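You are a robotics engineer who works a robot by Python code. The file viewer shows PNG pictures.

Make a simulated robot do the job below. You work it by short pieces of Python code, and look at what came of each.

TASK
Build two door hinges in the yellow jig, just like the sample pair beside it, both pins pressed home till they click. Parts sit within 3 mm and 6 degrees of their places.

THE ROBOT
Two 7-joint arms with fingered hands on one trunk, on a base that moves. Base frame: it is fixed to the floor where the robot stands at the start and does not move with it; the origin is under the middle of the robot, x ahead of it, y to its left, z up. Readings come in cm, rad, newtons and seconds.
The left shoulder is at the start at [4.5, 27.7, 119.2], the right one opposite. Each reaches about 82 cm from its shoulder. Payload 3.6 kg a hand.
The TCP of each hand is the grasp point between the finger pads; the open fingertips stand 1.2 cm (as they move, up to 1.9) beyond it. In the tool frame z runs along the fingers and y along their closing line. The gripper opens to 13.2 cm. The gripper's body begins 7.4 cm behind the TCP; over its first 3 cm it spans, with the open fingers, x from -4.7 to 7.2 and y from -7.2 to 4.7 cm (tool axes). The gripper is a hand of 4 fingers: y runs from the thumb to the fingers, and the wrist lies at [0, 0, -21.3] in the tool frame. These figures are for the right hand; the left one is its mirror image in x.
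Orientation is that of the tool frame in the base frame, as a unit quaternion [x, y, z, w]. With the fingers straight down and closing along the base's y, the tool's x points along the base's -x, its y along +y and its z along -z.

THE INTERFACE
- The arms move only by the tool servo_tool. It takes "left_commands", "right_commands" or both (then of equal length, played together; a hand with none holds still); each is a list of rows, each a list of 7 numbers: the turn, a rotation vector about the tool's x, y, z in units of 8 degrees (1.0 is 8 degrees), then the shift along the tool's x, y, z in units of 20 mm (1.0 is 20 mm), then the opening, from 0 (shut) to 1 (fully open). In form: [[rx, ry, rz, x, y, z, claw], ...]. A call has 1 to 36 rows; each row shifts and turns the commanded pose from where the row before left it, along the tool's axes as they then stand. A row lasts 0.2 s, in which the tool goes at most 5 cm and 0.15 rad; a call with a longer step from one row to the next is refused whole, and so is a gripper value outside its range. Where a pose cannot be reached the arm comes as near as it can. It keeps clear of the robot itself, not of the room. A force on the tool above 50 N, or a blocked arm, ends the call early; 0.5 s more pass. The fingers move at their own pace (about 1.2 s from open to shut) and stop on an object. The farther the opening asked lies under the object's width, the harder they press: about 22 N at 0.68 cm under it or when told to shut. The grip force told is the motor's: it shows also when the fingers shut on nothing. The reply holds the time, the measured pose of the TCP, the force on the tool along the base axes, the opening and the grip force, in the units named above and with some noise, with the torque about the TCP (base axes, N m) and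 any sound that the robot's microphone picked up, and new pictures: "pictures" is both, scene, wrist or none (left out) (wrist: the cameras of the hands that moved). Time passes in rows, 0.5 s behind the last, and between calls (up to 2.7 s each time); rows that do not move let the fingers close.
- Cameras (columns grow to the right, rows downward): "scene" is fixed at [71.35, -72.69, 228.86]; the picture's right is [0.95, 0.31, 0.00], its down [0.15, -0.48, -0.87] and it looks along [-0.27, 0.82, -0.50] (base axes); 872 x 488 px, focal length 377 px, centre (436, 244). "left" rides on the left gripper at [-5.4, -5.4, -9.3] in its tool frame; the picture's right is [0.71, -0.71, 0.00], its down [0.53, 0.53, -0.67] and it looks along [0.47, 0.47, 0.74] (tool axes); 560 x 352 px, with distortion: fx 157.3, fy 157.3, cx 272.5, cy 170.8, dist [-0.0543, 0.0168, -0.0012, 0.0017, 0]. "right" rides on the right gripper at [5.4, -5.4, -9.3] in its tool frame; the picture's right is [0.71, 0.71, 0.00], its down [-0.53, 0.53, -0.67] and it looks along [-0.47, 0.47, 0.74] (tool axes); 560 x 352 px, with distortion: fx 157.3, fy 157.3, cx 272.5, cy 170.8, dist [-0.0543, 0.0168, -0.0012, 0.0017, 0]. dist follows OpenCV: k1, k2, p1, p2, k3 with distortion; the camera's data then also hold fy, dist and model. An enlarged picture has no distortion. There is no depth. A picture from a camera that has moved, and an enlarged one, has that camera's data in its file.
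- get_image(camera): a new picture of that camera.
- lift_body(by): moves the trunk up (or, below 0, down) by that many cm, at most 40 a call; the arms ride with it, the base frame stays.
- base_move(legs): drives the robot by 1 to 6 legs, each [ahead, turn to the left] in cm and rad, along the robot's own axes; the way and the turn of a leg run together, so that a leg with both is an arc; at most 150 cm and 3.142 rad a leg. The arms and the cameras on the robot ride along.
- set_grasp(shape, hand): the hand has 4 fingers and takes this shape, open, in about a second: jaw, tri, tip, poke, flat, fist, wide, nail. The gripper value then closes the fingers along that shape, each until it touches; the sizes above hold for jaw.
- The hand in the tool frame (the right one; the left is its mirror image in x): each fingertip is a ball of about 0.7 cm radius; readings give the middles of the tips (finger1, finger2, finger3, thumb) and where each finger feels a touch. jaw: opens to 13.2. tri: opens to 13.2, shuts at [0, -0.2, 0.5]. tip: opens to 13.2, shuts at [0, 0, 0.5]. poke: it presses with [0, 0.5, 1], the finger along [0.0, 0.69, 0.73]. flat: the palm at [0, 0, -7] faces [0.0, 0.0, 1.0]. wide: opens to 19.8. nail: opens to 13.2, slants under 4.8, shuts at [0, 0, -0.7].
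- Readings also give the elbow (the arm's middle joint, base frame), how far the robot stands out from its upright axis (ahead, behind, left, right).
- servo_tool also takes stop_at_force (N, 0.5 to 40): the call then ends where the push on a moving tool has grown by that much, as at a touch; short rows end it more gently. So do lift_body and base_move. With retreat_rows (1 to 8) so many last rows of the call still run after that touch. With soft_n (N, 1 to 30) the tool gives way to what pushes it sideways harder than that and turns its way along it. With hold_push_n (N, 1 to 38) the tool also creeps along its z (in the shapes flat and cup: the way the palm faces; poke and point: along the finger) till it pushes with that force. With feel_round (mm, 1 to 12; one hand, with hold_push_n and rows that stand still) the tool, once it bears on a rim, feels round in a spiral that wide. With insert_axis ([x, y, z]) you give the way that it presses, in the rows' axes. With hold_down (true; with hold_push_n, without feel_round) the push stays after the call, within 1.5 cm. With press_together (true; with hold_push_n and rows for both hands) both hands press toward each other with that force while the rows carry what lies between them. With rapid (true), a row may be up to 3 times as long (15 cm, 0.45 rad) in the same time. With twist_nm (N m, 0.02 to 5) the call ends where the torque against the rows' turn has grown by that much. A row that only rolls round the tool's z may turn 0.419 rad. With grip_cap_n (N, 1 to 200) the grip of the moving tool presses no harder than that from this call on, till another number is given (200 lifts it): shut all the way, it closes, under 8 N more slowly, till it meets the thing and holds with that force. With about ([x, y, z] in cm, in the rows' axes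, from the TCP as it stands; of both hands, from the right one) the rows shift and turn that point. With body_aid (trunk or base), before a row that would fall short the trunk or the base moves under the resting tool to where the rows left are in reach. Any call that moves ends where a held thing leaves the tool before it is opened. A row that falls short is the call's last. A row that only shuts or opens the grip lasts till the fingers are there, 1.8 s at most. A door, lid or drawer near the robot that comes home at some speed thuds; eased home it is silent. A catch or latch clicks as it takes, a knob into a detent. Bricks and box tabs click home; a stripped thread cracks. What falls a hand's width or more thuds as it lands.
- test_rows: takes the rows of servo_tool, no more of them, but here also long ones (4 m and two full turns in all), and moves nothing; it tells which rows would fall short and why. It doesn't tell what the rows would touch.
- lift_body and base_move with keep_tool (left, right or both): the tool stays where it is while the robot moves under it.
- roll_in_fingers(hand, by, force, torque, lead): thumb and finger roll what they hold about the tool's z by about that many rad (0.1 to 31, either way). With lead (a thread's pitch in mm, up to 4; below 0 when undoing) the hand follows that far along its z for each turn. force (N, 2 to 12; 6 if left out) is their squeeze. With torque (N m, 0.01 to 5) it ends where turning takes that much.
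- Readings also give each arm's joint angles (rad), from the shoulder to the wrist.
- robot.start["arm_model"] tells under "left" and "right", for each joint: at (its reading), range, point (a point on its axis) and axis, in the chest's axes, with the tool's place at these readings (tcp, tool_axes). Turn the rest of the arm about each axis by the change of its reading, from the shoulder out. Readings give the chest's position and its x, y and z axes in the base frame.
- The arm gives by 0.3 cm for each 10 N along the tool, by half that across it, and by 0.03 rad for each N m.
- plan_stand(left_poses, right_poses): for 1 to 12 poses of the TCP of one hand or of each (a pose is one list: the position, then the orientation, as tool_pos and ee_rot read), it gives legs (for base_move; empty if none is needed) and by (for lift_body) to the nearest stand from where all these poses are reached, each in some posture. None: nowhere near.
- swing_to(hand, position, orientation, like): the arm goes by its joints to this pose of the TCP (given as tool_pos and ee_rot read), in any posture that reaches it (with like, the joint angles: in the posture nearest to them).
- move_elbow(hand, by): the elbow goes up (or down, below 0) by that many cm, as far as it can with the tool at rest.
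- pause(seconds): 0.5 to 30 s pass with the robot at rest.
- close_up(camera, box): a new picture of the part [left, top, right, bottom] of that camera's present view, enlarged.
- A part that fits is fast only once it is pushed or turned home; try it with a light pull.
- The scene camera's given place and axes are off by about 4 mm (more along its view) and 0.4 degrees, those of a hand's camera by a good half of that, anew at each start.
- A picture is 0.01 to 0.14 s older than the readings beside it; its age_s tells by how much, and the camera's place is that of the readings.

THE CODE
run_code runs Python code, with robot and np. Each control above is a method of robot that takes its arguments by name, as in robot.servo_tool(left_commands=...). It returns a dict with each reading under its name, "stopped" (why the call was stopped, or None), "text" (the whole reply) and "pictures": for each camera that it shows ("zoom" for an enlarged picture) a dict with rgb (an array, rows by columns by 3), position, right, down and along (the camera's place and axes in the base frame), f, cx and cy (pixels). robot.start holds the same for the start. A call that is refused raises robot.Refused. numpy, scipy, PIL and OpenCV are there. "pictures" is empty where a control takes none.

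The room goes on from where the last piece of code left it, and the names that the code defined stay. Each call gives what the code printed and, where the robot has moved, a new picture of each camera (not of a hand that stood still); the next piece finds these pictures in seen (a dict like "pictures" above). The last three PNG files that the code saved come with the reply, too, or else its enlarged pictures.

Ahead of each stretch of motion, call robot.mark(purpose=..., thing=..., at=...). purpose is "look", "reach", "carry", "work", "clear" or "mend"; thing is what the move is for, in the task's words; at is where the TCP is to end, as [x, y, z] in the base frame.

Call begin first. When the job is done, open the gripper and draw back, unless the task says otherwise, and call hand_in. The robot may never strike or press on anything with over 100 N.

Request:
begin()

```text
The code runs in /workdir/runs/start0.
clock: 0.0
left_tool_pos: [33.25, 34.46, 111.83]
left_ee_rot: [0.0, 1.0, 0.001, 0.0]
left_ft_force: [0.4, -1.1, 0.5]
left_torque: [-0.04, -0.04, 0.0]
left_gripper_width: 13.23
left_grasp_force: 0.1
left_shape: jaw
left_fingertips: [[-7.33, -0.04, 0.49], [0.03, 7.24, 0.45], [7.31, -0.02, 0.47], [-0.04, -7.29, 0.51]]
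left_joint angles: [1.517, 1.644, -1.063, 2.196, -1.133, 1.691, -0.627]
left_elbow: [14.18, 55.87, 128.71]
right_tool_pos: [41.69, 3.89, 116.33]
right_ee_rot: [0.0, 1.0, 0.001, -0.001]
right_ft_force: [-0.3, 1.0, 0.2]
right_torque: [0.0, -0.04, -0.06]
right_gripper_width: 13.16
right_grasp_force: 0.1
right_shape: jaw
right_fingertips: [[7.18, 0.01, 0.52], [0.03, 7.16, 0.51], [-7.2, 0.0, 0.54], [0.01, -7.28, 0.52]]
right_joint angles: [1.817, 0.281, -0.93, 1.258, 1.679, -1.944, -0.166]
right_elbow: [34.43, -22.06, 127.19]
trunk travel left (down, up): [-45.0, 22.6]
robot x, y, heading: [-0.12, 0.27, 0.004]
stands out: [49.7, 25.0, 63.1, 34.6]
chest position: [0.55, 0.01, 117.22]
chest axes: [[0.9998, -0.0001, -0.0217], [0.0001, 1.0, -0.0001], [0.0217, 0.0001, 0.9998]]
at 0 s; pictures: scene, right, left
```

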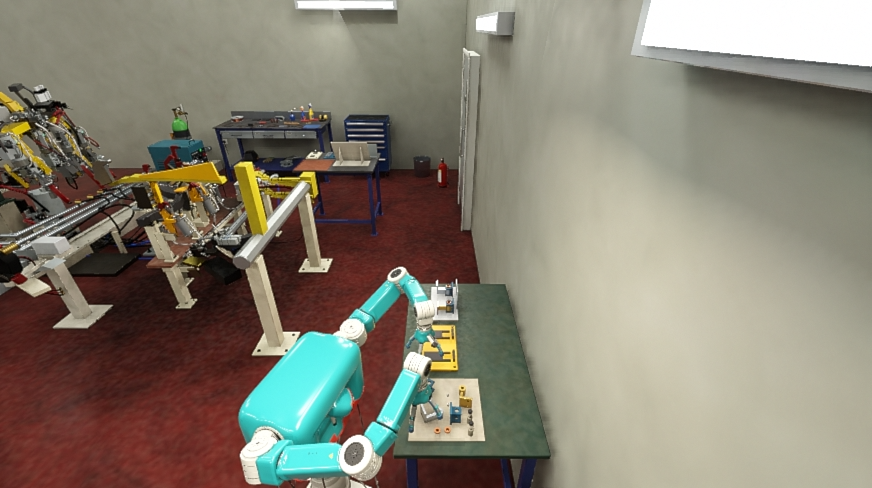

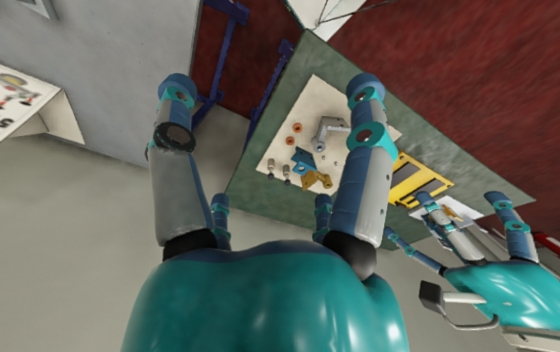

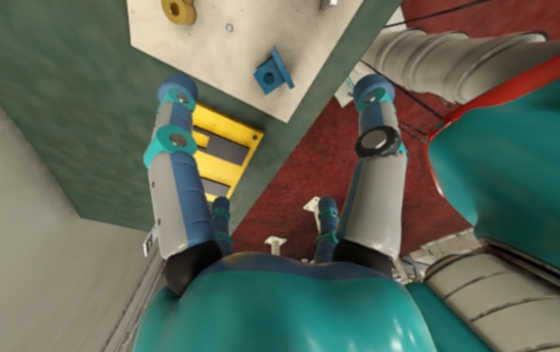

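```python
from PIL import Image
import cv2
print(robot.start.keys())
print(robot.start['arm_model'])
for k,v in robot.start['pictures'].items():
    print(k,{a:b for a,b in v.items() if a!='rgb'})
r=robot.close_up(camera='scene',box=[390,270,520,450])
print(r['text'])
Image.fromarray(r['pictures']['zoom']['rgb']).save('a.png')
r=robot.close_up(camera='scene',box=[400,370,500,445])
Image.fromarray(r['pictures']['zoom']['rgb']).save('b.png')
r=robot.close_up(camera='scene',box=[400,270,490,380])
Image.fromarray(r['pictures']['zoom']['rgb']).save('c.png')
```

```text
dict_keys(['stopped', 'text', 'clock', 'left_tool_pos', 'left_ee_rot', 'left_ft_force', 'left_torque', 'left_gripper_width', 'left_grasp_force', 'left_shape', 'left_fingertips', 'left_joint angles', 'left_elbow', 'right_tool_pos', 'right_ee_rot', 'right_ft_force', 'right_torque', 'right_gripper_width', 'right_grasp_force', 'right_shape', 'right_fingertips', 'right_joint angles', 'right_elbow', 'trunk travel left (down, up)', 'robot x, y, heading', 'stands out', 'chest position', 'chest axes', 'pictures', 'arm_model'])
{'left': {'at': [1.51687, 1.64445, -1.06273, 2.19545, -1.13237, 1.69087, -0.62622], 'range': [[-1.15192, 2.96706], [-0.40143, 2.56563], [-2.56563, 2.56563], [0.03491, 2.51327], [-2.86234, 2.86234], [-2.00713, 2.00713], [-3.00197, 3.00197]], 'point': [[1.9, 21.45, 0.15], [3.91, 27.69, 1.97], [6.0, 36.44, 4.56], [13.45, 55.92, 11.66], [20.81, 50.18, 14.16], [32.17, 34.44, 16.75], [32.29, 34.44, 11.26]], 'axis': [[0.0002, -0.9553, -0.2956], [0.0531, -0.2951, 0.954], [-0.2239, -0.9345, -0.2767], [0.427, 0.1611, -0.8898], [-0.5798, 0.8039, -0.1327], [0.8096, 0.5868, 0.0177], [-0.022, 0.0002, 0.9998]], 'slides': [False, False, False, False, False, False, False], 'tcp': [32.64, 34.44, -4.53], 'tool_axes':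 [[-0.9998, -0.0008, -0.022], [-0.0008, 1.0, -0.0002], [0.022, -0.0002, -0.9998]]}, 'right': {'at': [1.81759, 0.28082, -0.93009, 1.25786, 1.67831, -1.94447, -0.16511], 'range': [[-1.15192, 2.96706], [-0.40143, 2.56563], [-2.56563, 2.56563], [0.03491, 2.51327], [-2.86234, 2.86234], [-2.00713, 2.00713], [-3.00197, 3.00197]], 'point': [[1.9, -21.47, 0.15], [3.85, -27.53, 2.54], [12.92, -26.68, 4.68], [33.62, -21.98, 10.58], [37.79, -14.1, 14.33], [40.63, 3.88, 21.54], [40.75, 3.88, 16.04]], 'axis': [[-0.0002, -0.9554, 0.2955], [0.2451, -0.2865, -0.9262], [0.9693, 0.0904, 0.2285], [-0.1855, -0.3405, 0.9218], [0.1451, 0.9183, 0.3684], [0.9862, -0.1644, 0.0213], [0.0216, 0.0001, -0.9998]], 'slides': [False, False, False, False, False, False, False], 'tcp': [41.09, 3.88, 0.26], 'tool_axes': [[-0.9998, 0.0, -0.0216], [0.0, 1.0, 0.0001], [0.0216, 0.0001, -0.9998]]}}
scene {'position': array([ 71.35, -72.69, 228.86]), 'right': array([0.9514, 0.3078, 0.    ]), 'down': array([ 0.1541, -0.4762, -0.8657]), 'along': array([-0.2665,  0.8237, -0.5005]), 'f': 376.7, 'cx': 436.0, 'cy': 244.0, 'age_s': 0.037}
right {'position': array([ 36.26,  -1.38, 125.82]), 'right': array([-7.070e-01,  7.072e-01,  7.000e-04]), 'down': array([0.5267, 0.5259, 0.6678]), 'along': array([ 0.4719,  0.4725, -0.7444]), 'f': 157.3, 'cx': 272.5, 'cy': 170.8, 'fy': 157.3, 'dist': array([-0.0543,  0.0168, -0.0012,  0.0017,  0.    ]), 'model': 'radial', 'age_s': 0.045}
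left {'position': array([ 38.52,  29.18, 121.02]), 'right': array([-7.070e-01, -7.072e-01,  1.000e-04]), 'down': array([-0.5259,  0.526 ,  0.6684]), 'along': array([-0.4727,  0.4725, -0.7438]), 'f': 157.3, 'cx': 272.5, 'cy': 170.8, 'fy': 157.3, 'dist': array([-0.0543,  0.0168, -0.0012,  0.0017,  0.    ]), 'model': 'radial', 'age_s': 0.044}
2.71 times; it has an f, cx and cy of its own
at 0 s; pictures: a.png, b.png, c.png
```

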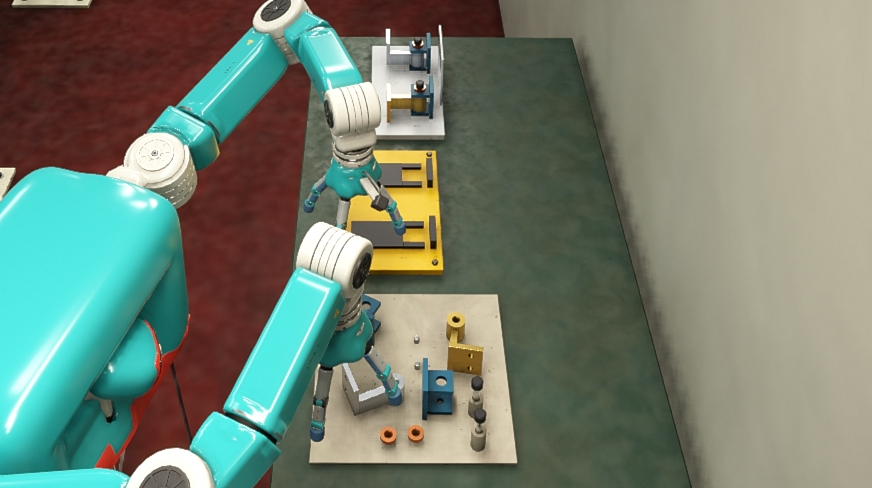

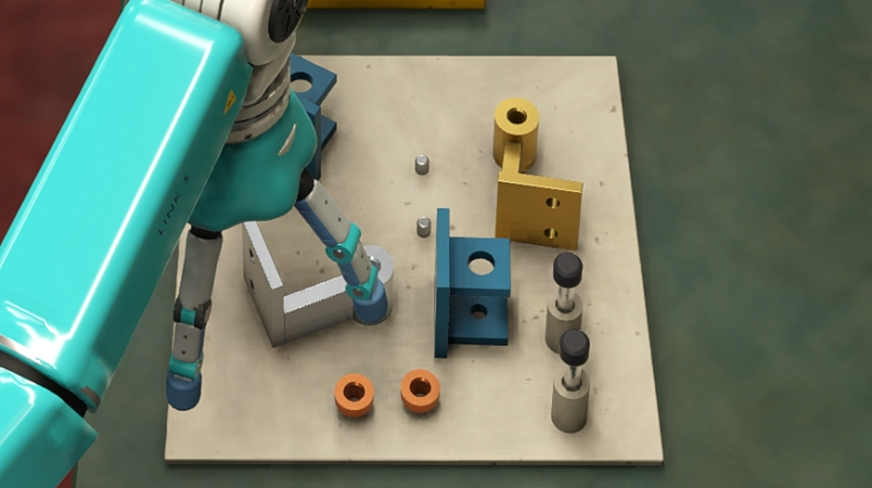

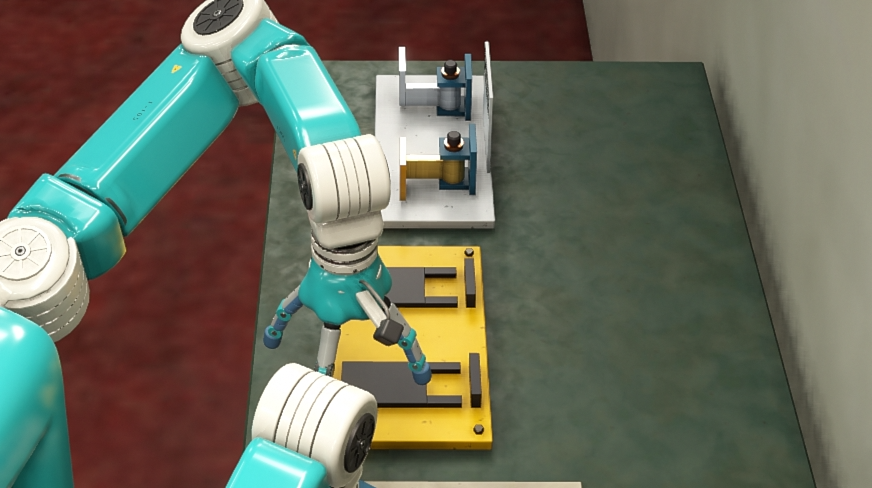

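```python
def cu(cam,box,name,scale=1):
    r=robot.close_up(camera=cam,box=box)
    p=r['pictures']['zoom']
    im=Image.fromarray(p['rgb'])
    if scale!=1: im=im.resize((int(im.width*scale),int(im.height*scale)),Image.LANCZOS)
    im.save(name)
    print(name,r['text'],{a:b for a,b in p.items() if a!='rgb'},p['rgb'].shape)
    return p
A=cu('scene',[425,275,470,325],'a.png',1.6)
B=cu('scene',[415,320,470,375],'b.png',1.6)
C=cu('scene',[430,380,490,440],'c.png',1.6)
```

```text
a.png 9.76 times; it has an f, cx and cy of its own {'position': array([ 71.35, -72.69, 228.86]), 'right': array([0.9514, 0.3078, 0.    ]), 'down': array([ 0.1541, -0.4762, -0.8657]), 'along': array([-0.2665,  0.8237, -0.5005]), 'f': 3676.8, 'cx': 323.8, 'cy': -302.6, 'age_s': 0.037} (488, 872, 3)
b.png 8.87 times; it has an f, cx and cy of its own {'position': array([ 71.35, -72.69, 228.86]), 'right': array([0.9514, 0.3078, 0.    ]), 'down': array([ 0.1541, -0.4762, -0.8657]), 'along': array([-0.2665,  0.8237, -0.5005]), 'f': 3342.5, 'cx': 378.3, 'cy': -674.3, 'age_s': 0.037} (488, 872, 3)
c.png 8.13 times; it has an f, cx and cy of its own {'position': array([ 71.35, -72.69, 228.86]), 'right': array([0.9514, 0.3078, 0.    ]), 'down': array([ 0.1541, -0.4762, -0.8657]), 'along': array([-0.2665,  0.8237, -0.5005]), 'f': 3064.0, 'cx': 240.8, 'cy': -1106.1, 'age_s': 0.037} (488, 872, 3)
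at 0 s; pictures: a.png, b.png, c.png
```

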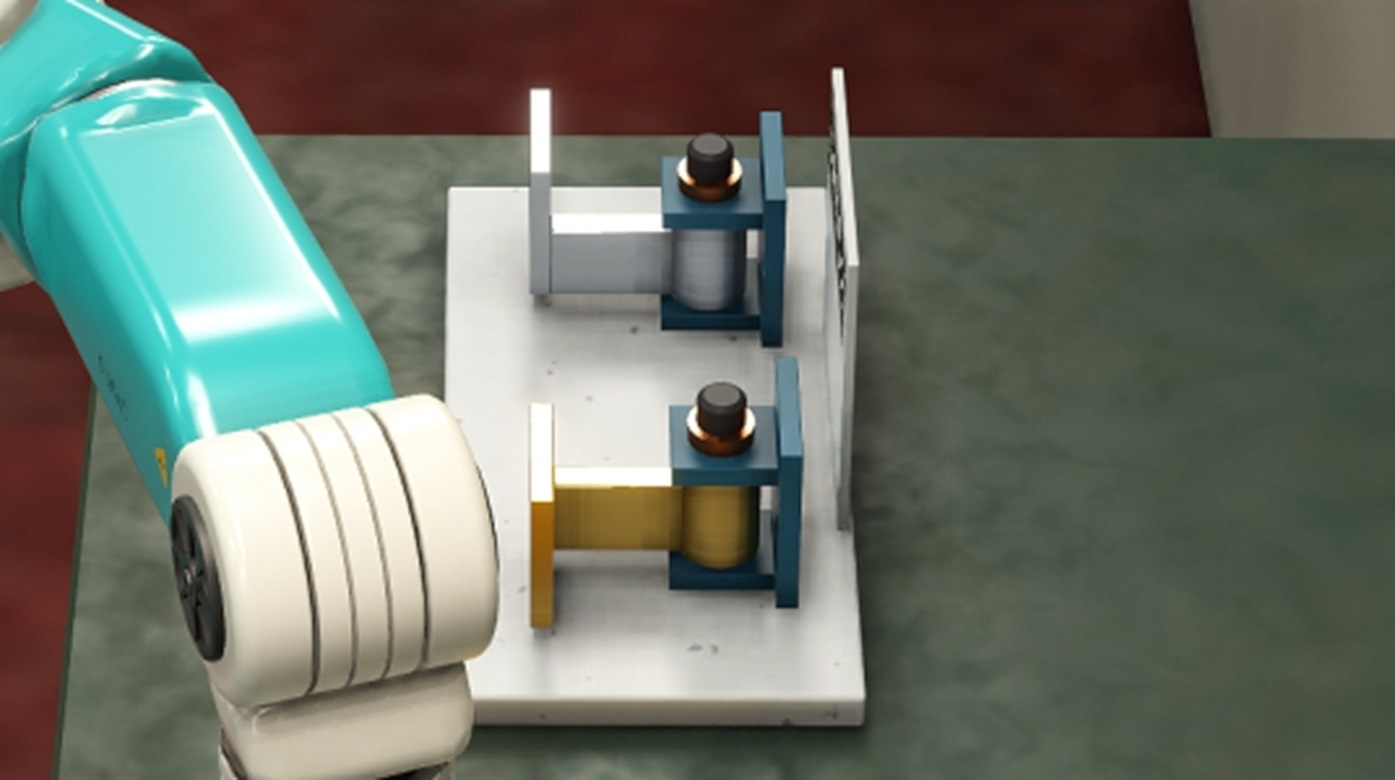

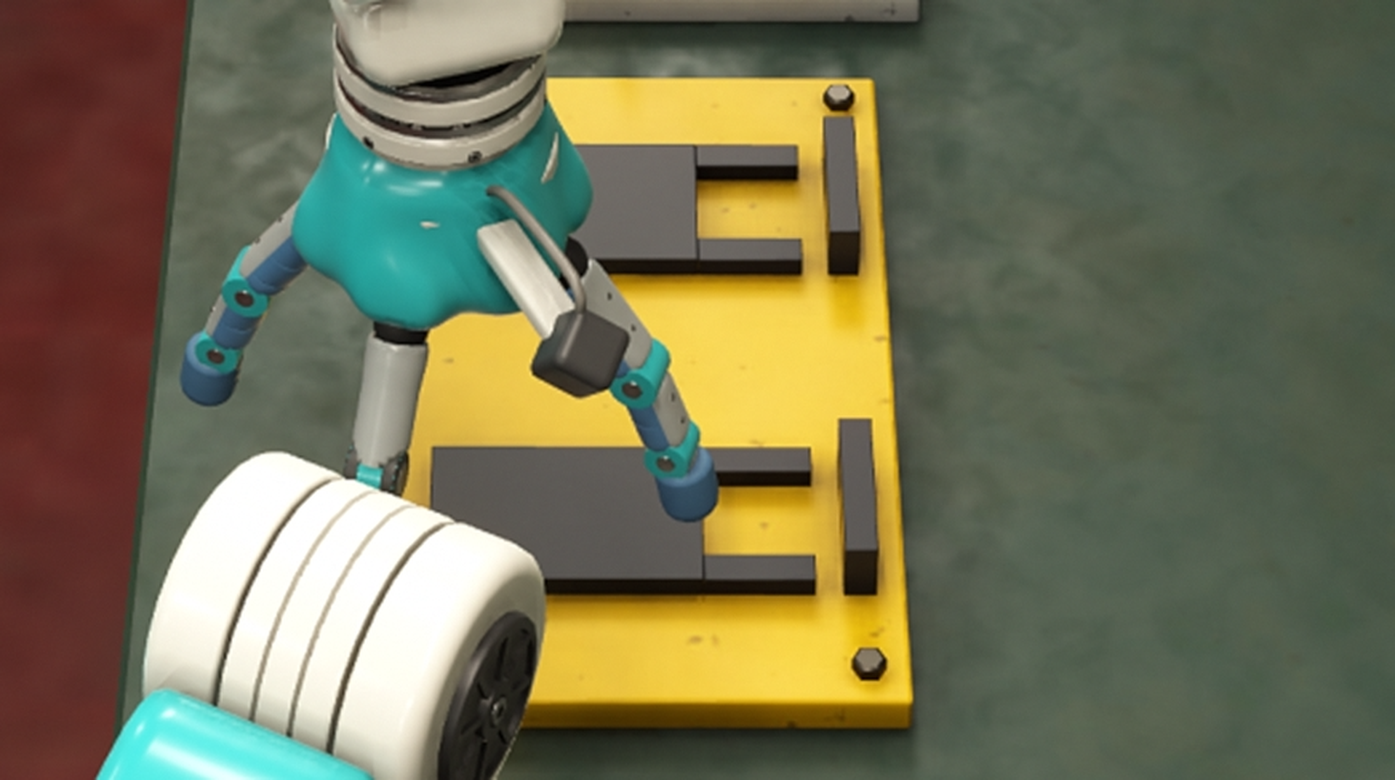

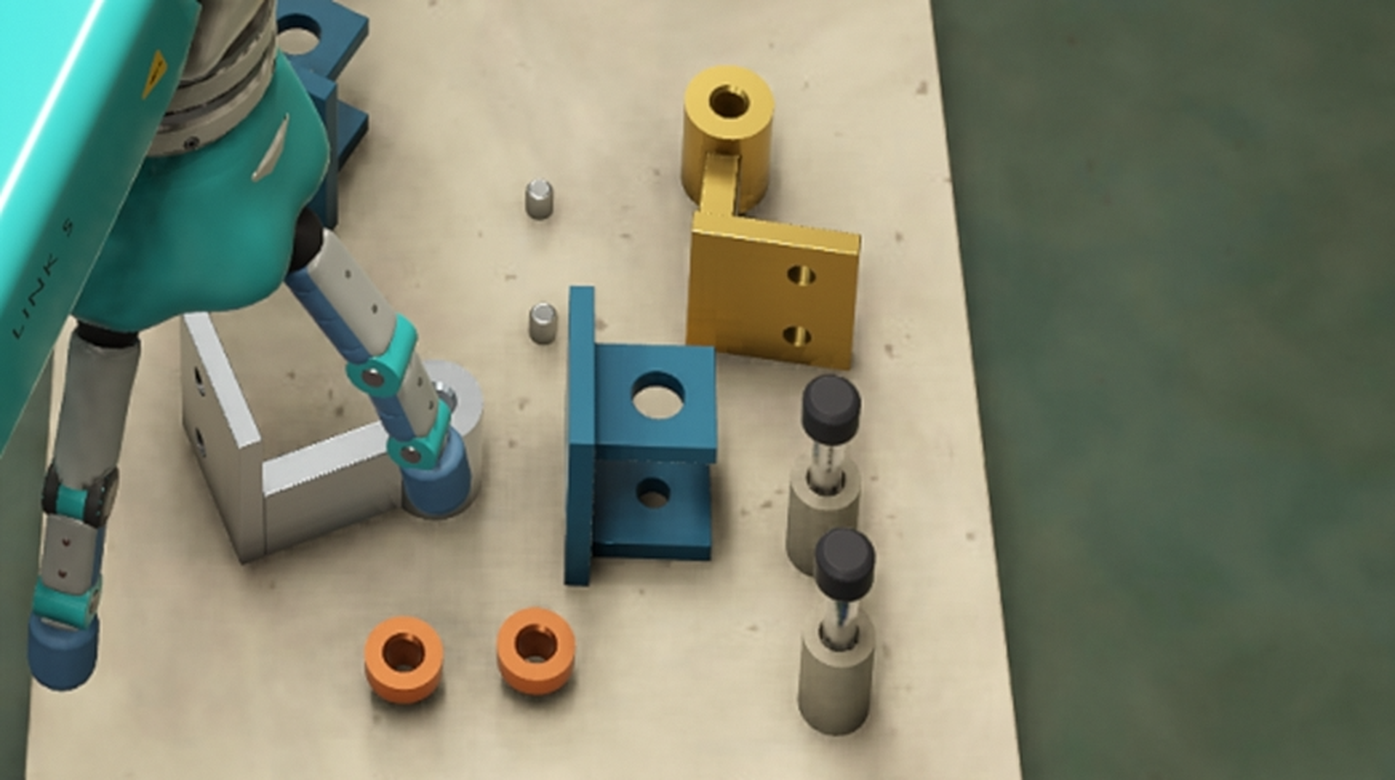

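```python
D=cu('right',[250,90,370,210],'a.png',1.6)
E=cu('right',[370,130,500,240],'b.png',1.6)
F=cu('left',[130,0,350,200],'c.png',1.6)
```

```text
a.png 2.85 times; it has an f, cx and cy of its own {'position': array([ 36.26,  -1.38, 125.82]), 'right': array([-7.070e-01,  7.072e-01,  7.000e-04]), 'down': array([0.5267, 0.5259, 0.6678]), 'along': array([ 0.4719,  0.4725, -0.7444]), 'f': 447.9, 'cx': 170.3, 'cy': 235.7, 'age_s': 0.045} (350, 560, 3)
b.png 3.06 times; it has an f, cx and cy of its own {'position': array([ 36.26,  -1.38, 125.82]), 'right': array([-7.070e-01,  7.072e-01,  7.000e-04]), 'down': array([0.5267, 0.5259, 0.6678]), 'along': array([ 0.4719,  0.4725, -0.7444]), 'f': 480.7, 'cx': -230.0, 'cy': 128.6, 'age_s': 0.045} (350, 560, 3)
c.png 1.68 times; it has an f, cx and cy of its own {'position': array([ 38.52,  29.18, 121.02]), 'right': array([-7.070e-01, -7.072e-01,  1.000e-04]), 'down': array([-0.5259,  0.526 ,  0.6684]), 'along': array([-0.4727,  0.4725, -0.7438]), 'f': 264.2, 'cx': 337.6, 'cy': 298.5, 'age_s': 0.044} (350, 560, 3)
at 0 s; pictures: a.png, b.png, c.png
```

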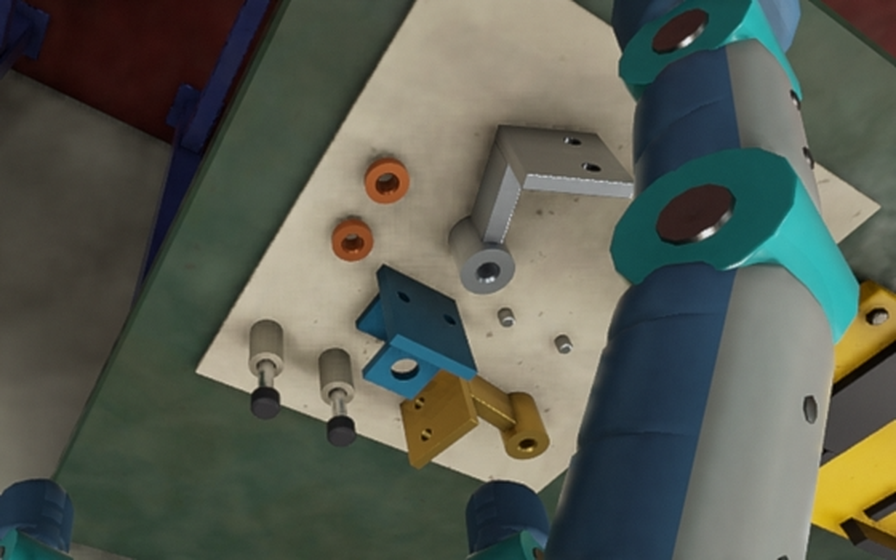

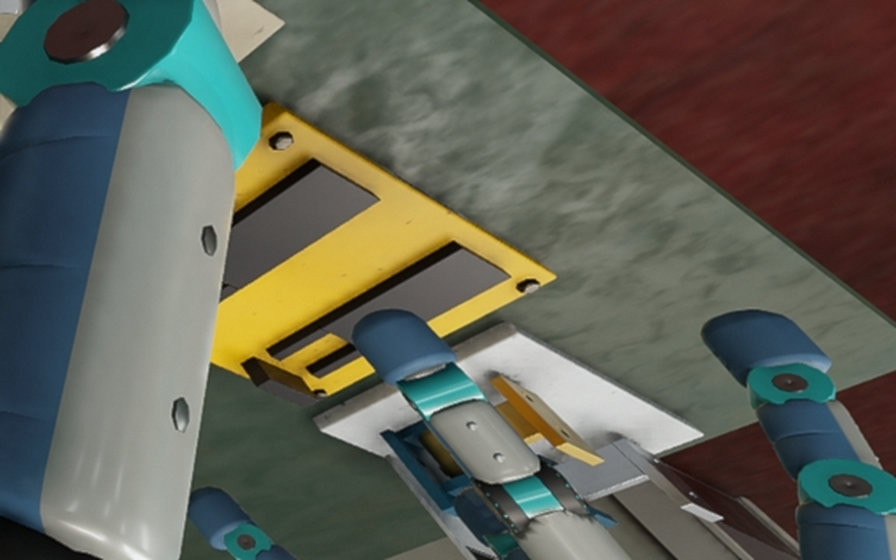

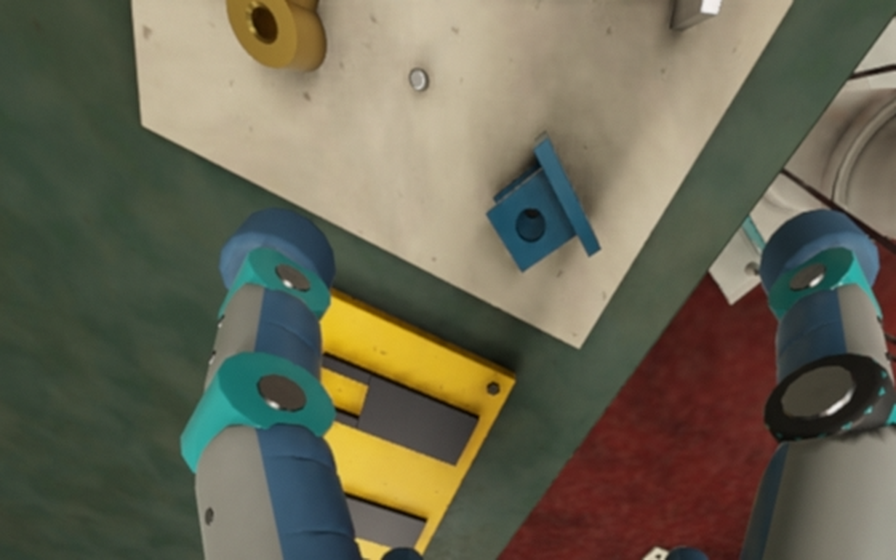

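```python
from scipy.spatial.transform import Rotation as Rot
def ray(p,u,v,s=1.0):
    u=(u+0.5)/s-0.5 if False else u/s; v=v/s
    x=(u-p['cx'])/p['f']; y=(v-p['cy'])/p.get('fy',p['f'])
    if 'dist' in p:
        pt=cv2.undistortPoints(np.array([[[u,v]]],float),np.array([[p['f'],0,p['cx']],[0,p['fy'],p['cy']],[0,0,1]]),np.array(p['dist']))[0,0]
        x,y=pt
    d=np.array(p['along'])+x*np.array(p['right'])+y*np.array(p['down'])
    return np.array(p['position'],float),d/np.linalg.norm(d)
def tri(*rs):
    M=np.zeros((3,3));b=np.zeros(3)
    for o,d in rs:
        P=np.eye(3)-np.outer(d,d);M+=P;b+=P@o
    x=np.linalg.solve(M,b)
    return np.round(x,2),[round(float(np.linalg.norm((np.eye(3)-np.outer(d,d))@(x-o))),2) for o,d in rs]
def atz(r,z):
    o,d=r;return o+d*(z-o[2])/d[2]
def proj(p,X):
    X=np.atleast_2d(X)-p['position']
    c=np.stack([X@p['right'],X@p['down'],X@p['along']],1)
    if 'dist' in p:
        return cv2.projectPoints(c,np.zeros(3),np.zeros(3),np.array([[p['f'],0,p['cx']],[0,p['fy'],p['cy']],[0,0,1]]),np.array(p['dist']))[0][:,0]
    return np.stack([p['cx']+p['f']*c[:,0]/c[:,2],p['cy']+p['f']*c[:,1]/c[:,2]],1)
s=1.6
print('bush1',tri(ray(C,404,652,s),ray(D,387,182,s)))
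print('bush2',tri(ray(C,536,643,s),ray(D,352,242,s)))
print('gold barrel',tri(ray(C,729,101,s),ray(D,527,445,s),ray(F,262,22,s)))
print('peg far',tri(ray(C,539,188,s),ray(D,565,347,s),ray(F,418,80,s)))
print('peg near',tri(ray(C,543,312,s),ray(D,507,320,s)))
print('pin near top',tri(ray(C,845,555,s),ray(D,264,406,s)))
print('pin far top',tri(ray(C,831,401,s),ray(D,341,434,s)))
print('bracket1 hole',tri(ray(C,658,395,s),ray(D,405,369,s)))
print('bracket2 hole',tri(ray(C,296,32,s),ray(F,531,225,s)))
print('silver',tri(ray(C,441,400,s),ray(D,488,271,s)))
print('jig bolt',tri(ray(E,281,141,s),ray(F,493,388,s)))
print('jig pad corner',tri(ray(B,432,448,s),ray(E,380,200,s),ray(F,455,465,s)))
G=cu('scene',[400,370,500,445],'b.png',1.6)
print('tray corner',tri(ray(G,663*1.6,461*1.6,s),ray(D,196,372,s)))
print('tray corner',tri(ray(G,616*1.6,56*1.6,s),ray(D,537,492,s),ray(F,141,124,s)))
A2=cu('scene',[438,278,464,300],'a.png',1.6)
A3=cu('scene',[438,296,464,318],'b.png',1.6)
```

```text
bush1 (array([43.94, 14.33, 92.35]), [0.26, 0.26])
bush2 (array([47.56, 15.88, 92.17]), [0.2, 0.2])
gold barrel (array([48.85, 35.75, 93.4 ]), [0.54, 0.4, 0.45])
peg far (array([43.31, 32.89, 90.25]), [0.68, 0.42, 0.46])
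peg near (array([44.58, 26.46, 92.4 ]), [0.08, 0.08])
pin near top (array([56.28, 17.97, 97.15]), [0.04, 0.04])
pin far top (array([54.71, 22.71, 97.24]), [0.03, 0.03])
bracket1 hole (array([49.47, 22.13, 96.18]), [0.04, 0.04])
bracket2 hole (array([34.6, 33.1, 94.3]), [0.59, 0.59])
silver (array([42.91, 20.85, 94.87]), [0.05, 0.05])
jig bolt (array([28.64, 44.61, 89.94]), [0.03, 0.03])
jig pad corner (array([25.53, 52.74, 90.76]), [1.0, 0.45, 0.56])
b.png 6.51 times; it has an f, cx and cy of its own {'position': array([ 71.35, -72.69, 228.86]), 'right': array([0.9514, 0.3078, 0.    ]), 'down': array([ 0.1541, -0.4762, -0.8657]), 'along': array([-0.2665,  0.8237, -0.5005]), 'f': 2451.2, 'cx': 344.9, 'cy': -819.8, 'age_s': 0.037} (488, 872, 3)
tray corner (array([62.25, 17.26, 89.85]), [0.22, 0.22])
tray corner (array([53.32, 45.66, 89.59]), [0.25, 0.35, 0.54])
a.png 16.00 times; it has an f, cx and cy of its own {'position': array([ 71.35, -72.69, 228.86]), 'right': array([0.9514, 0.3078, 0.    ]), 'down': array([ 0.1541, -0.4762, -0.8657]), 'along': array([-0.2665,  0.8237, -0.5005]), 'f': 6027.5, 'cx': 196.0, 'cy': -476.0, 'age_s': 0.037} (488, 872, 3)
b.png 16.00 times; it has an f, cx and cy of its own {'position': array([ 71.35, -72.69, 228.86]), 'right': array([0.9514, 0.3078, 0.    ]), 'down': array([ 0.1541, -0.4762, -0.8657]), 'along': array([-0.2665,  0.8237, -0.5005]), 'f': 6027.5, 'cx': 196.0, 'cy': -764.0, 'age_s': 0.037} (488, 872, 3)
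at 0 s; pictures: a.png, b.png
```

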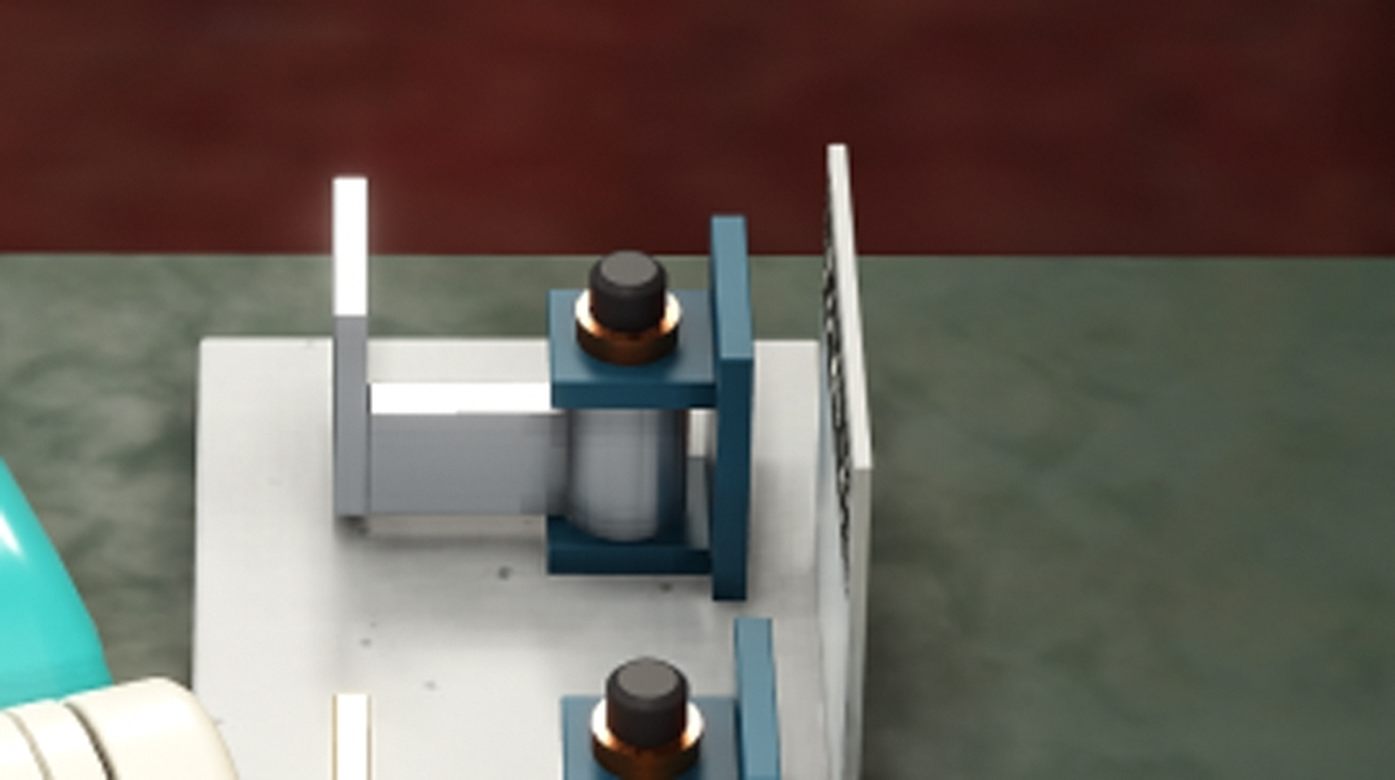

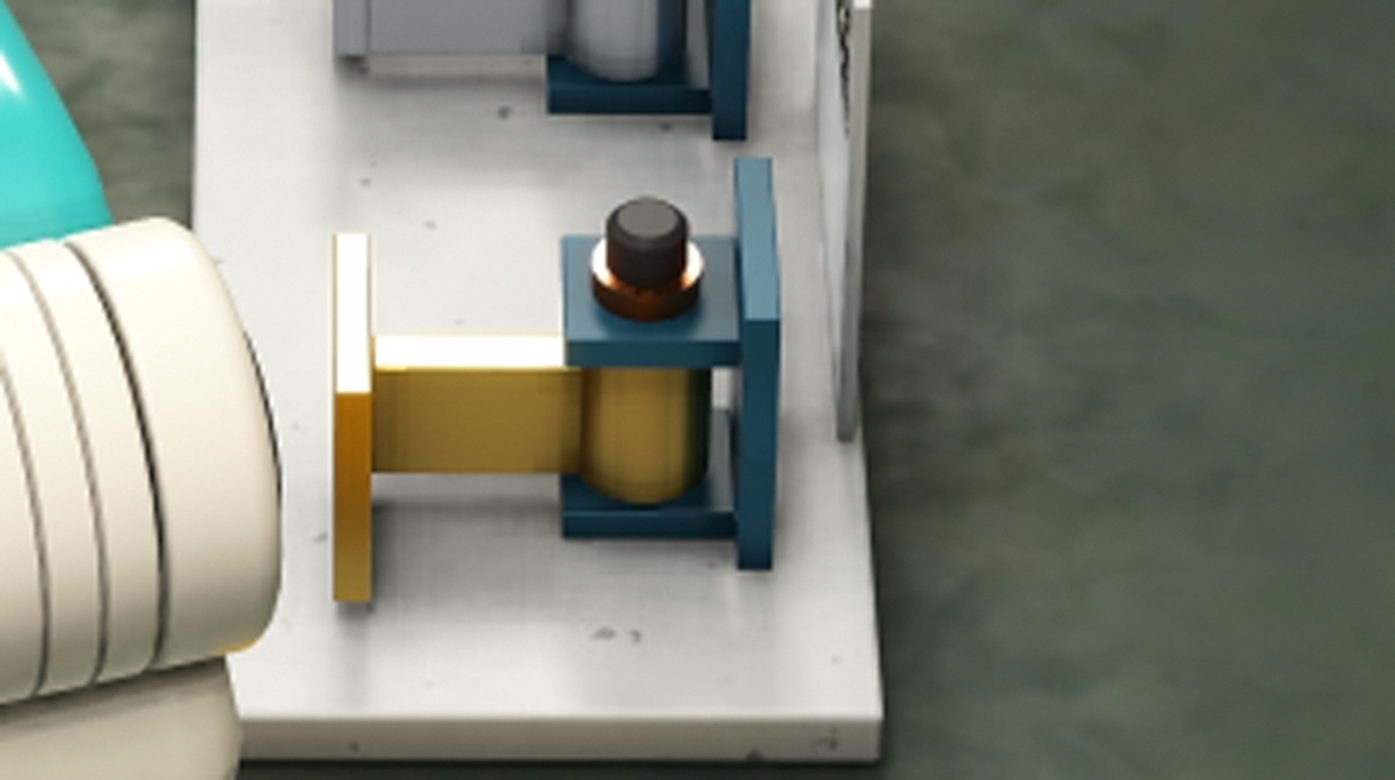

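```python
th=np.arctan2(0.3078,0.9514)
RT=Rot.from_euler('z',th).as_matrix()
def T(X): return np.round(np.asarray(X)@RT,2)      # base->table
def Bs(X): return np.asarray(X,float)@RT.T          # table->base
def vert(p,top,bot,z0,s=1.6):
    b=atz(ray(p,*bot,s),z0); o,d=ray(p,*top,s)
    t=((b-o)[:2]@d[:2])/(d[:2]@d[:2]); return T(b),round((o+t*d)[2]-z0,2)
z0=89.8
print('br1 plate near-left',vert(C,(568,443),(565,584),z0))
print('br1 plate near-right',vert(C,(594,443),(590,584),z0))
print('br1 ear low near-right',vert(C,(711,545),(710,560),z0))
print('br1 ear top near-right',vert(C,(717,447),(710,560),z0),vert(C,(716,463),(710,560),z0))
print('gold plate',vert(C,(860,253),(851,369),z0),vert(C,(692,231),(686,350),z0))
print('silver plate',vert(C,(241,447),(244,563),z0),vert(C,(261,441),(265,557),z0))
print('silver arm',vert(C,(267,494),(265,557),z0))
for n,uv,z in [('br1 plate top far l',(570,286),96.6),('br1 plate top far r',(595,286),96.6),('br1 ear far r',(715,346),95.4),('br1 hole',(658,395),95.4),('br1 hole low',(653,491),90.6)]:
    print(n,T(atz(ray(C,*uv,1.6),z)))
print('jig')
zj=90.2
for n,uv,z in [('plate nr',(912,702),zj),('plate fr',(873,79),zj),('pad1 fl',(432,448),zj+.8),('pad1 nr',(705,580),zj+.8),('rail nr',(815,580),zj+.8),('rail n in',(815,555),zj+.8),('rail f in',(811,472),zj+.8),('rail fr',(810,448),zj+.8),('stop nl',(845,593),zj),('stop nr',(876,593),zj),('pad2 nr',(698,260),zj+.8),('pad2 fr',(696,146),zj+.8),('rail nr',(801,260),zj+.8),('rail n in',(801,239),zj+.8),('rail f in',(798,166),zj+.8),('rail fr',(797,146),zj+.8),('stop nl',(829,273),zj),('stop nr',(858,273),zj)]:
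    print(n,T(atz(ray(B,*uv,1.6),z)))
print('stop',vert(B,(846,550),(845,593),zj),'rail',vert(B,(815,580),(814,593),zj),'plate',vert(B,(912,702),(910,728),89.0))
for n,P in [('bush1',[43.94,14.33,92.35]),('bush2',[47.56,15.88,92.17]),('gold barrel',[48.85,35.75,93.4]),('pin n',[56.28,17.97,97.15]),('pin f',[54.71,22.71,97.24]),('br2',[34.6,33.1,94.3]),('silver',[42.91,20.85,94.87]),('L',[33.25,34.46,111.8]),('R',[41.69,3.89,116.3]),('shoulder',[4.5,27.7,119])]: print(n,T(P))
print('sample')
for n,t,b in [('plate',(751,320),(740,569)),('ear',(565,341),(563,538)),('ear',(565,366),(563,538)),('ear',(563,512),(563,538))]:
    print(n,vert(A3,t,b,90.2))
```

```text
br1 plate near-left (array([51.08,  3.81, 89.8 ]), np.float64(6.82))
br1 plate near-right (array([51.85,  3.81, 89.8 ]), np.float64(6.82))
br1 ear low near-right (array([55.61,  4.62, 89.8 ]), np.float64(0.74))
br1 ear top near-right (array([55.61,  4.62, 89.8 ]), np.float64(5.5)) (array([55.61,  4.62, 89.8 ]), np.float64(4.73))
gold plate (array([60.55, 11.39, 89.8 ]), np.float64(5.69)) (array([55.26, 12.09, 89.8 ]), np.float64(5.83))
silver plate (array([41.12,  4.52, 89.8 ]), np.float64(5.64)) (array([41.77,  4.73, 89.8 ]), np.float64(5.64))
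silver arm (array([41.77,  4.73, 89.8 ]), np.float64(3.08))
br1 plate top far l [51.28  9.33 96.6 ]
br1 plate top far r [52.06  9.33 96.6 ]
br1 ear far r [55.78  8.08 95.4 ]
br1 hole [53.92  6.35 95.4 ]
br1 hole low [53.9   6.45 90.6 ]
jig
plate nr [55.59 31.77 90.2 ]
plate fr [55.6  61.53 90.2 ]
pad1 fl [39.54 42.16 91.  ]
pad1 nr [48.85 36.24 91.  ]
rail nr [52.54 36.24 91.  ]
rail n in [52.58 37.34 91.  ]
rail f in [52.57 41.06 91.  ]
rail fr [52.57 42.16 91.  ]
stop nl [53.57 36.41 90.2 ]
stop nr [54.61 36.41 90.2 ]
pad2 nr [48.84 51.2  91.  ]
pad2 fr [48.86 57.06 91.  ]
rail nr [52.54 51.2  91.  ]
rail n in [52.58 52.25 91.  ]
rail f in [52.59 56.01 91.  ]
rail fr [52.58 57.06 91.  ]
stop nl [53.57 51.37 90.2 ]
stop nr [54.62 51.37 90.2 ]
stop (array([53.57, 36.41, 90.2 ]), np.float64(2.03)) rail (array([52.53, 36.41, 90.2 ]), np.float64(0.62)) plate (array([55.56, 31.74, 89.  ]), np.float64(1.23))
bush1 [46.22  0.11 92.35]
bush2 [50.14  0.47 92.17]
gold barrel [57.48 18.98 93.4 ]
pin n [59.08 -0.23 97.15]
pin f [59.04  4.77 97.24]
br2 [43.11 20.84 94.3 ]
silver [47.24  6.63 94.87]
L [ 42.24  22.55 111.8 ]
R [ 40.86  -9.13 116.3 ]
shoulder [ 12.81  24.97 119.  ]
sample
plate (array([54.78, 70.91, 90.2 ]), np.float64(6.89))
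ear (array([50.95, 71.93, 90.2 ]), np.float64(5.48))
ear (array([50.95, 71.93, 90.2 ]), np.float64(4.79))
ear (array([50.95, 71.93, 90.2 ]), np.float64(0.73))
at 0 s; pictures: none, as the robot has not moved
```

```python
for i in range(4):
    r=robot.get_image(camera='left')
    p=r['pictures']['left']
    print(list(r.keys()) if i==0 else '',p['position'],p['right'],p['along'],r.get('left_tool_pos'))
L0a=cu('left',[250,30,310,100],'a.png',2)
L0b=cu('left',[150,0,250,60],'b.png',2)
L0c=cu('left',[180,95,280,205],'c.png',2)
```

```text
['stopped', 'text', 'taken', 'pictures'] [ 38.52  29.18 121.02] [-7.070e-01 -7.072e-01  1.000e-04] [-0.4727  0.4725 -0.7438] None
 [ 38.52  29.18 121.02] [-7.070e-01 -7.072e-01  1.000e-04] [-0.4727  0.4725 -0.7438] None
 [ 38.52  29.18 121.02] [-7.070e-01 -7.072e-01  1.000e-04] [-0.4727  0.4725 -0.7438] None
 [ 38.52  29.18 121.02] [-7.070e-01 -7.072e-01  1.000e-04] [-0.4727  0.4725 -0.7438] None
a.png 4.73 times; it has an f, cx and cy of its own {'position': array([ 38.52,  29.18, 121.02]), 'right': array([-7.070e-01, -7.072e-01,  1.000e-04]), 'down': array([-0.5259,  0.526 ,  0.6684]), 'along': array([-0.4727,  0.4725, -0.7438]), 'f': 744.5, 'cx': 244.5, 'cy': 688.2, 'age_s': 0.044} (350, 560, 3)
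b.png 5.31 times; it has an f, cx and cy of its own {'position': array([ 38.52,  29.18, 121.02]), 'right': array([-7.070e-01, -7.072e-01,  1.000e-04]), 'down': array([-0.5259,  0.526 ,  0.6684]), 'along': array([-0.4727,  0.4725, -0.7438]), 'f': 835.1, 'cx': 682.8, 'cy': 948.4, 'age_s': 0.044} (350, 560, 3)
c.png 3.10 times; it has an f, cx and cy of its own {'position': array([ 38.52,  29.18, 121.02]), 'right': array([-7.070e-01, -7.072e-01,  1.000e-04]), 'down': array([-0.5259,  0.526 ,  0.6684]), 'along': array([-0.4727,  0.4725, -0.7438]), 'f': 487.5, 'cx': 415.9, 'cy': 241.2, 'age_s': 0.044} (350, 560, 3)
at 0 s; pictures: a.png, b.png, c.png
```

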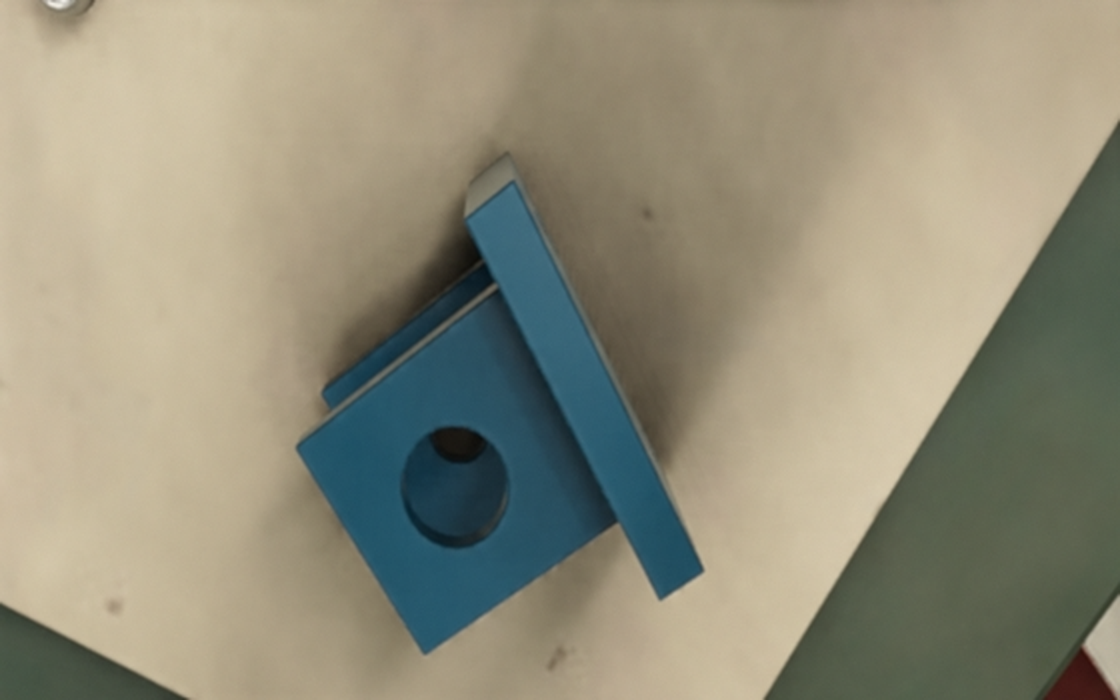

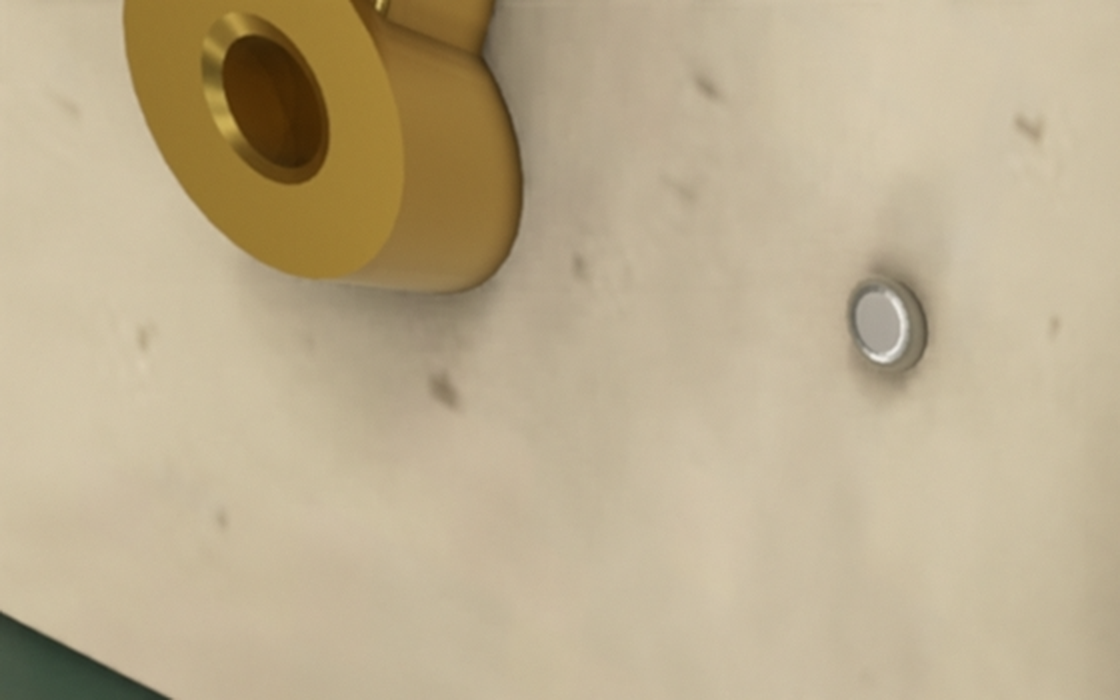

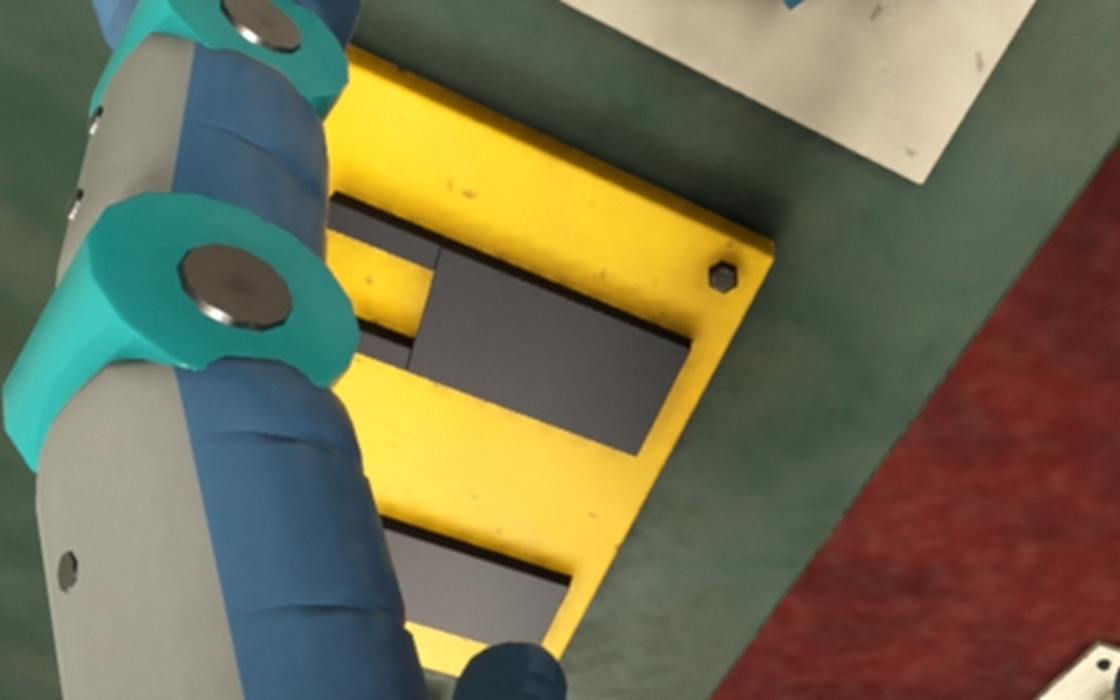

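```python
def tz(p,u,v,z,s=2): return T(atz(ray(p,u,v,s),z))
pl=[tz(L0a,*uv,96.6) for uv in [(465,218),(515,180),(704,571),(660,600)]]
ea=[tz(L0a,*uv,95.3) for uv in [(297,448),(426,654),(617,523),(499,290)]]
print(pl,ea,tz(L0a,455,487,95.3))
for q in (pl,ea):
    for i in range(4):
        d=q[(i+1)%4]-q[i]; print(round(np.linalg.norm(d),2),round(np.degrees(np.arctan2(d[1],d[0])),1))
print('bottom corner',tz(L0a,508,152,89.8),tz(L0a,322,390,89.8), 'low hole',tz(L0a,458,432,90.6))
print('scene ear corners',[tz(C,*uv,95.3,1.6) for uv in [(369,19),(296,32)]],tz(C,337,84,96.6,1.6))
print('jig',[tz(L0c,*uv,91.0) for uv in [(691,348),(638,456),(441,249),(409,370),(333,199),(433,270),(411,346),(570,583)]],tz(L0c,774,258,90.2))
print('peg',tz(L0b,877,320,91.0),tz(C,539,188,91.0,1.6),'gold',tz(L0b,265,97,93.4),tz(C,729,101,93.4,1.6))
```

```text
[array([45.12, 17.59, 96.6 ]), array([44.72, 16.95, 96.6 ]), array([40.11, 19.69, 96.6 ]), array([40.49, 20.32, 96.6 ])] [array([46.11, 21.24, 95.3 ]), array([43.17, 22.96, 95.3 ]), array([41.37, 19.93, 95.3 ]), array([44.31, 18.18, 95.3 ])] [43.79 20.63 95.3 ]
0.75 -122.0
5.36 149.3
0.74 58.9
5.37 -30.5
3.41 149.7
3.52 -120.7
3.42 -30.8
3.55 59.5
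bottom corner [44.73 16.98 89.8 ] [46.15 21.36 89.8 ] low hole [43.78 20.71 90.6 ]
scene ear corners [array([44.97, 20.64, 95.3 ]), array([42.54, 20.11, 95.3 ])] [43.94 16.95 96.6 ]
jig [array([41.  , 36.36, 91.  ]), array([40.98, 42.21, 91.  ]), array([50.07, 36.46, 91.  ]), array([50.05, 42.09, 91.  ]), array([53.62, 36.24, 91.  ]), array([50.14, 37.4 , 91.  ]), array([50.2 , 40.96, 91.  ]), array([41.18, 50.85, 91.  ])] [39.67 32.03 90.2 ]
peg [51.65 18.15 91.  ] [50.62 17.35 91.  ] gold [57.84 19.33 93.4 ] [56.94 18.89 93.4 ]
at 0 s; pictures: none, as the robot has not moved
```

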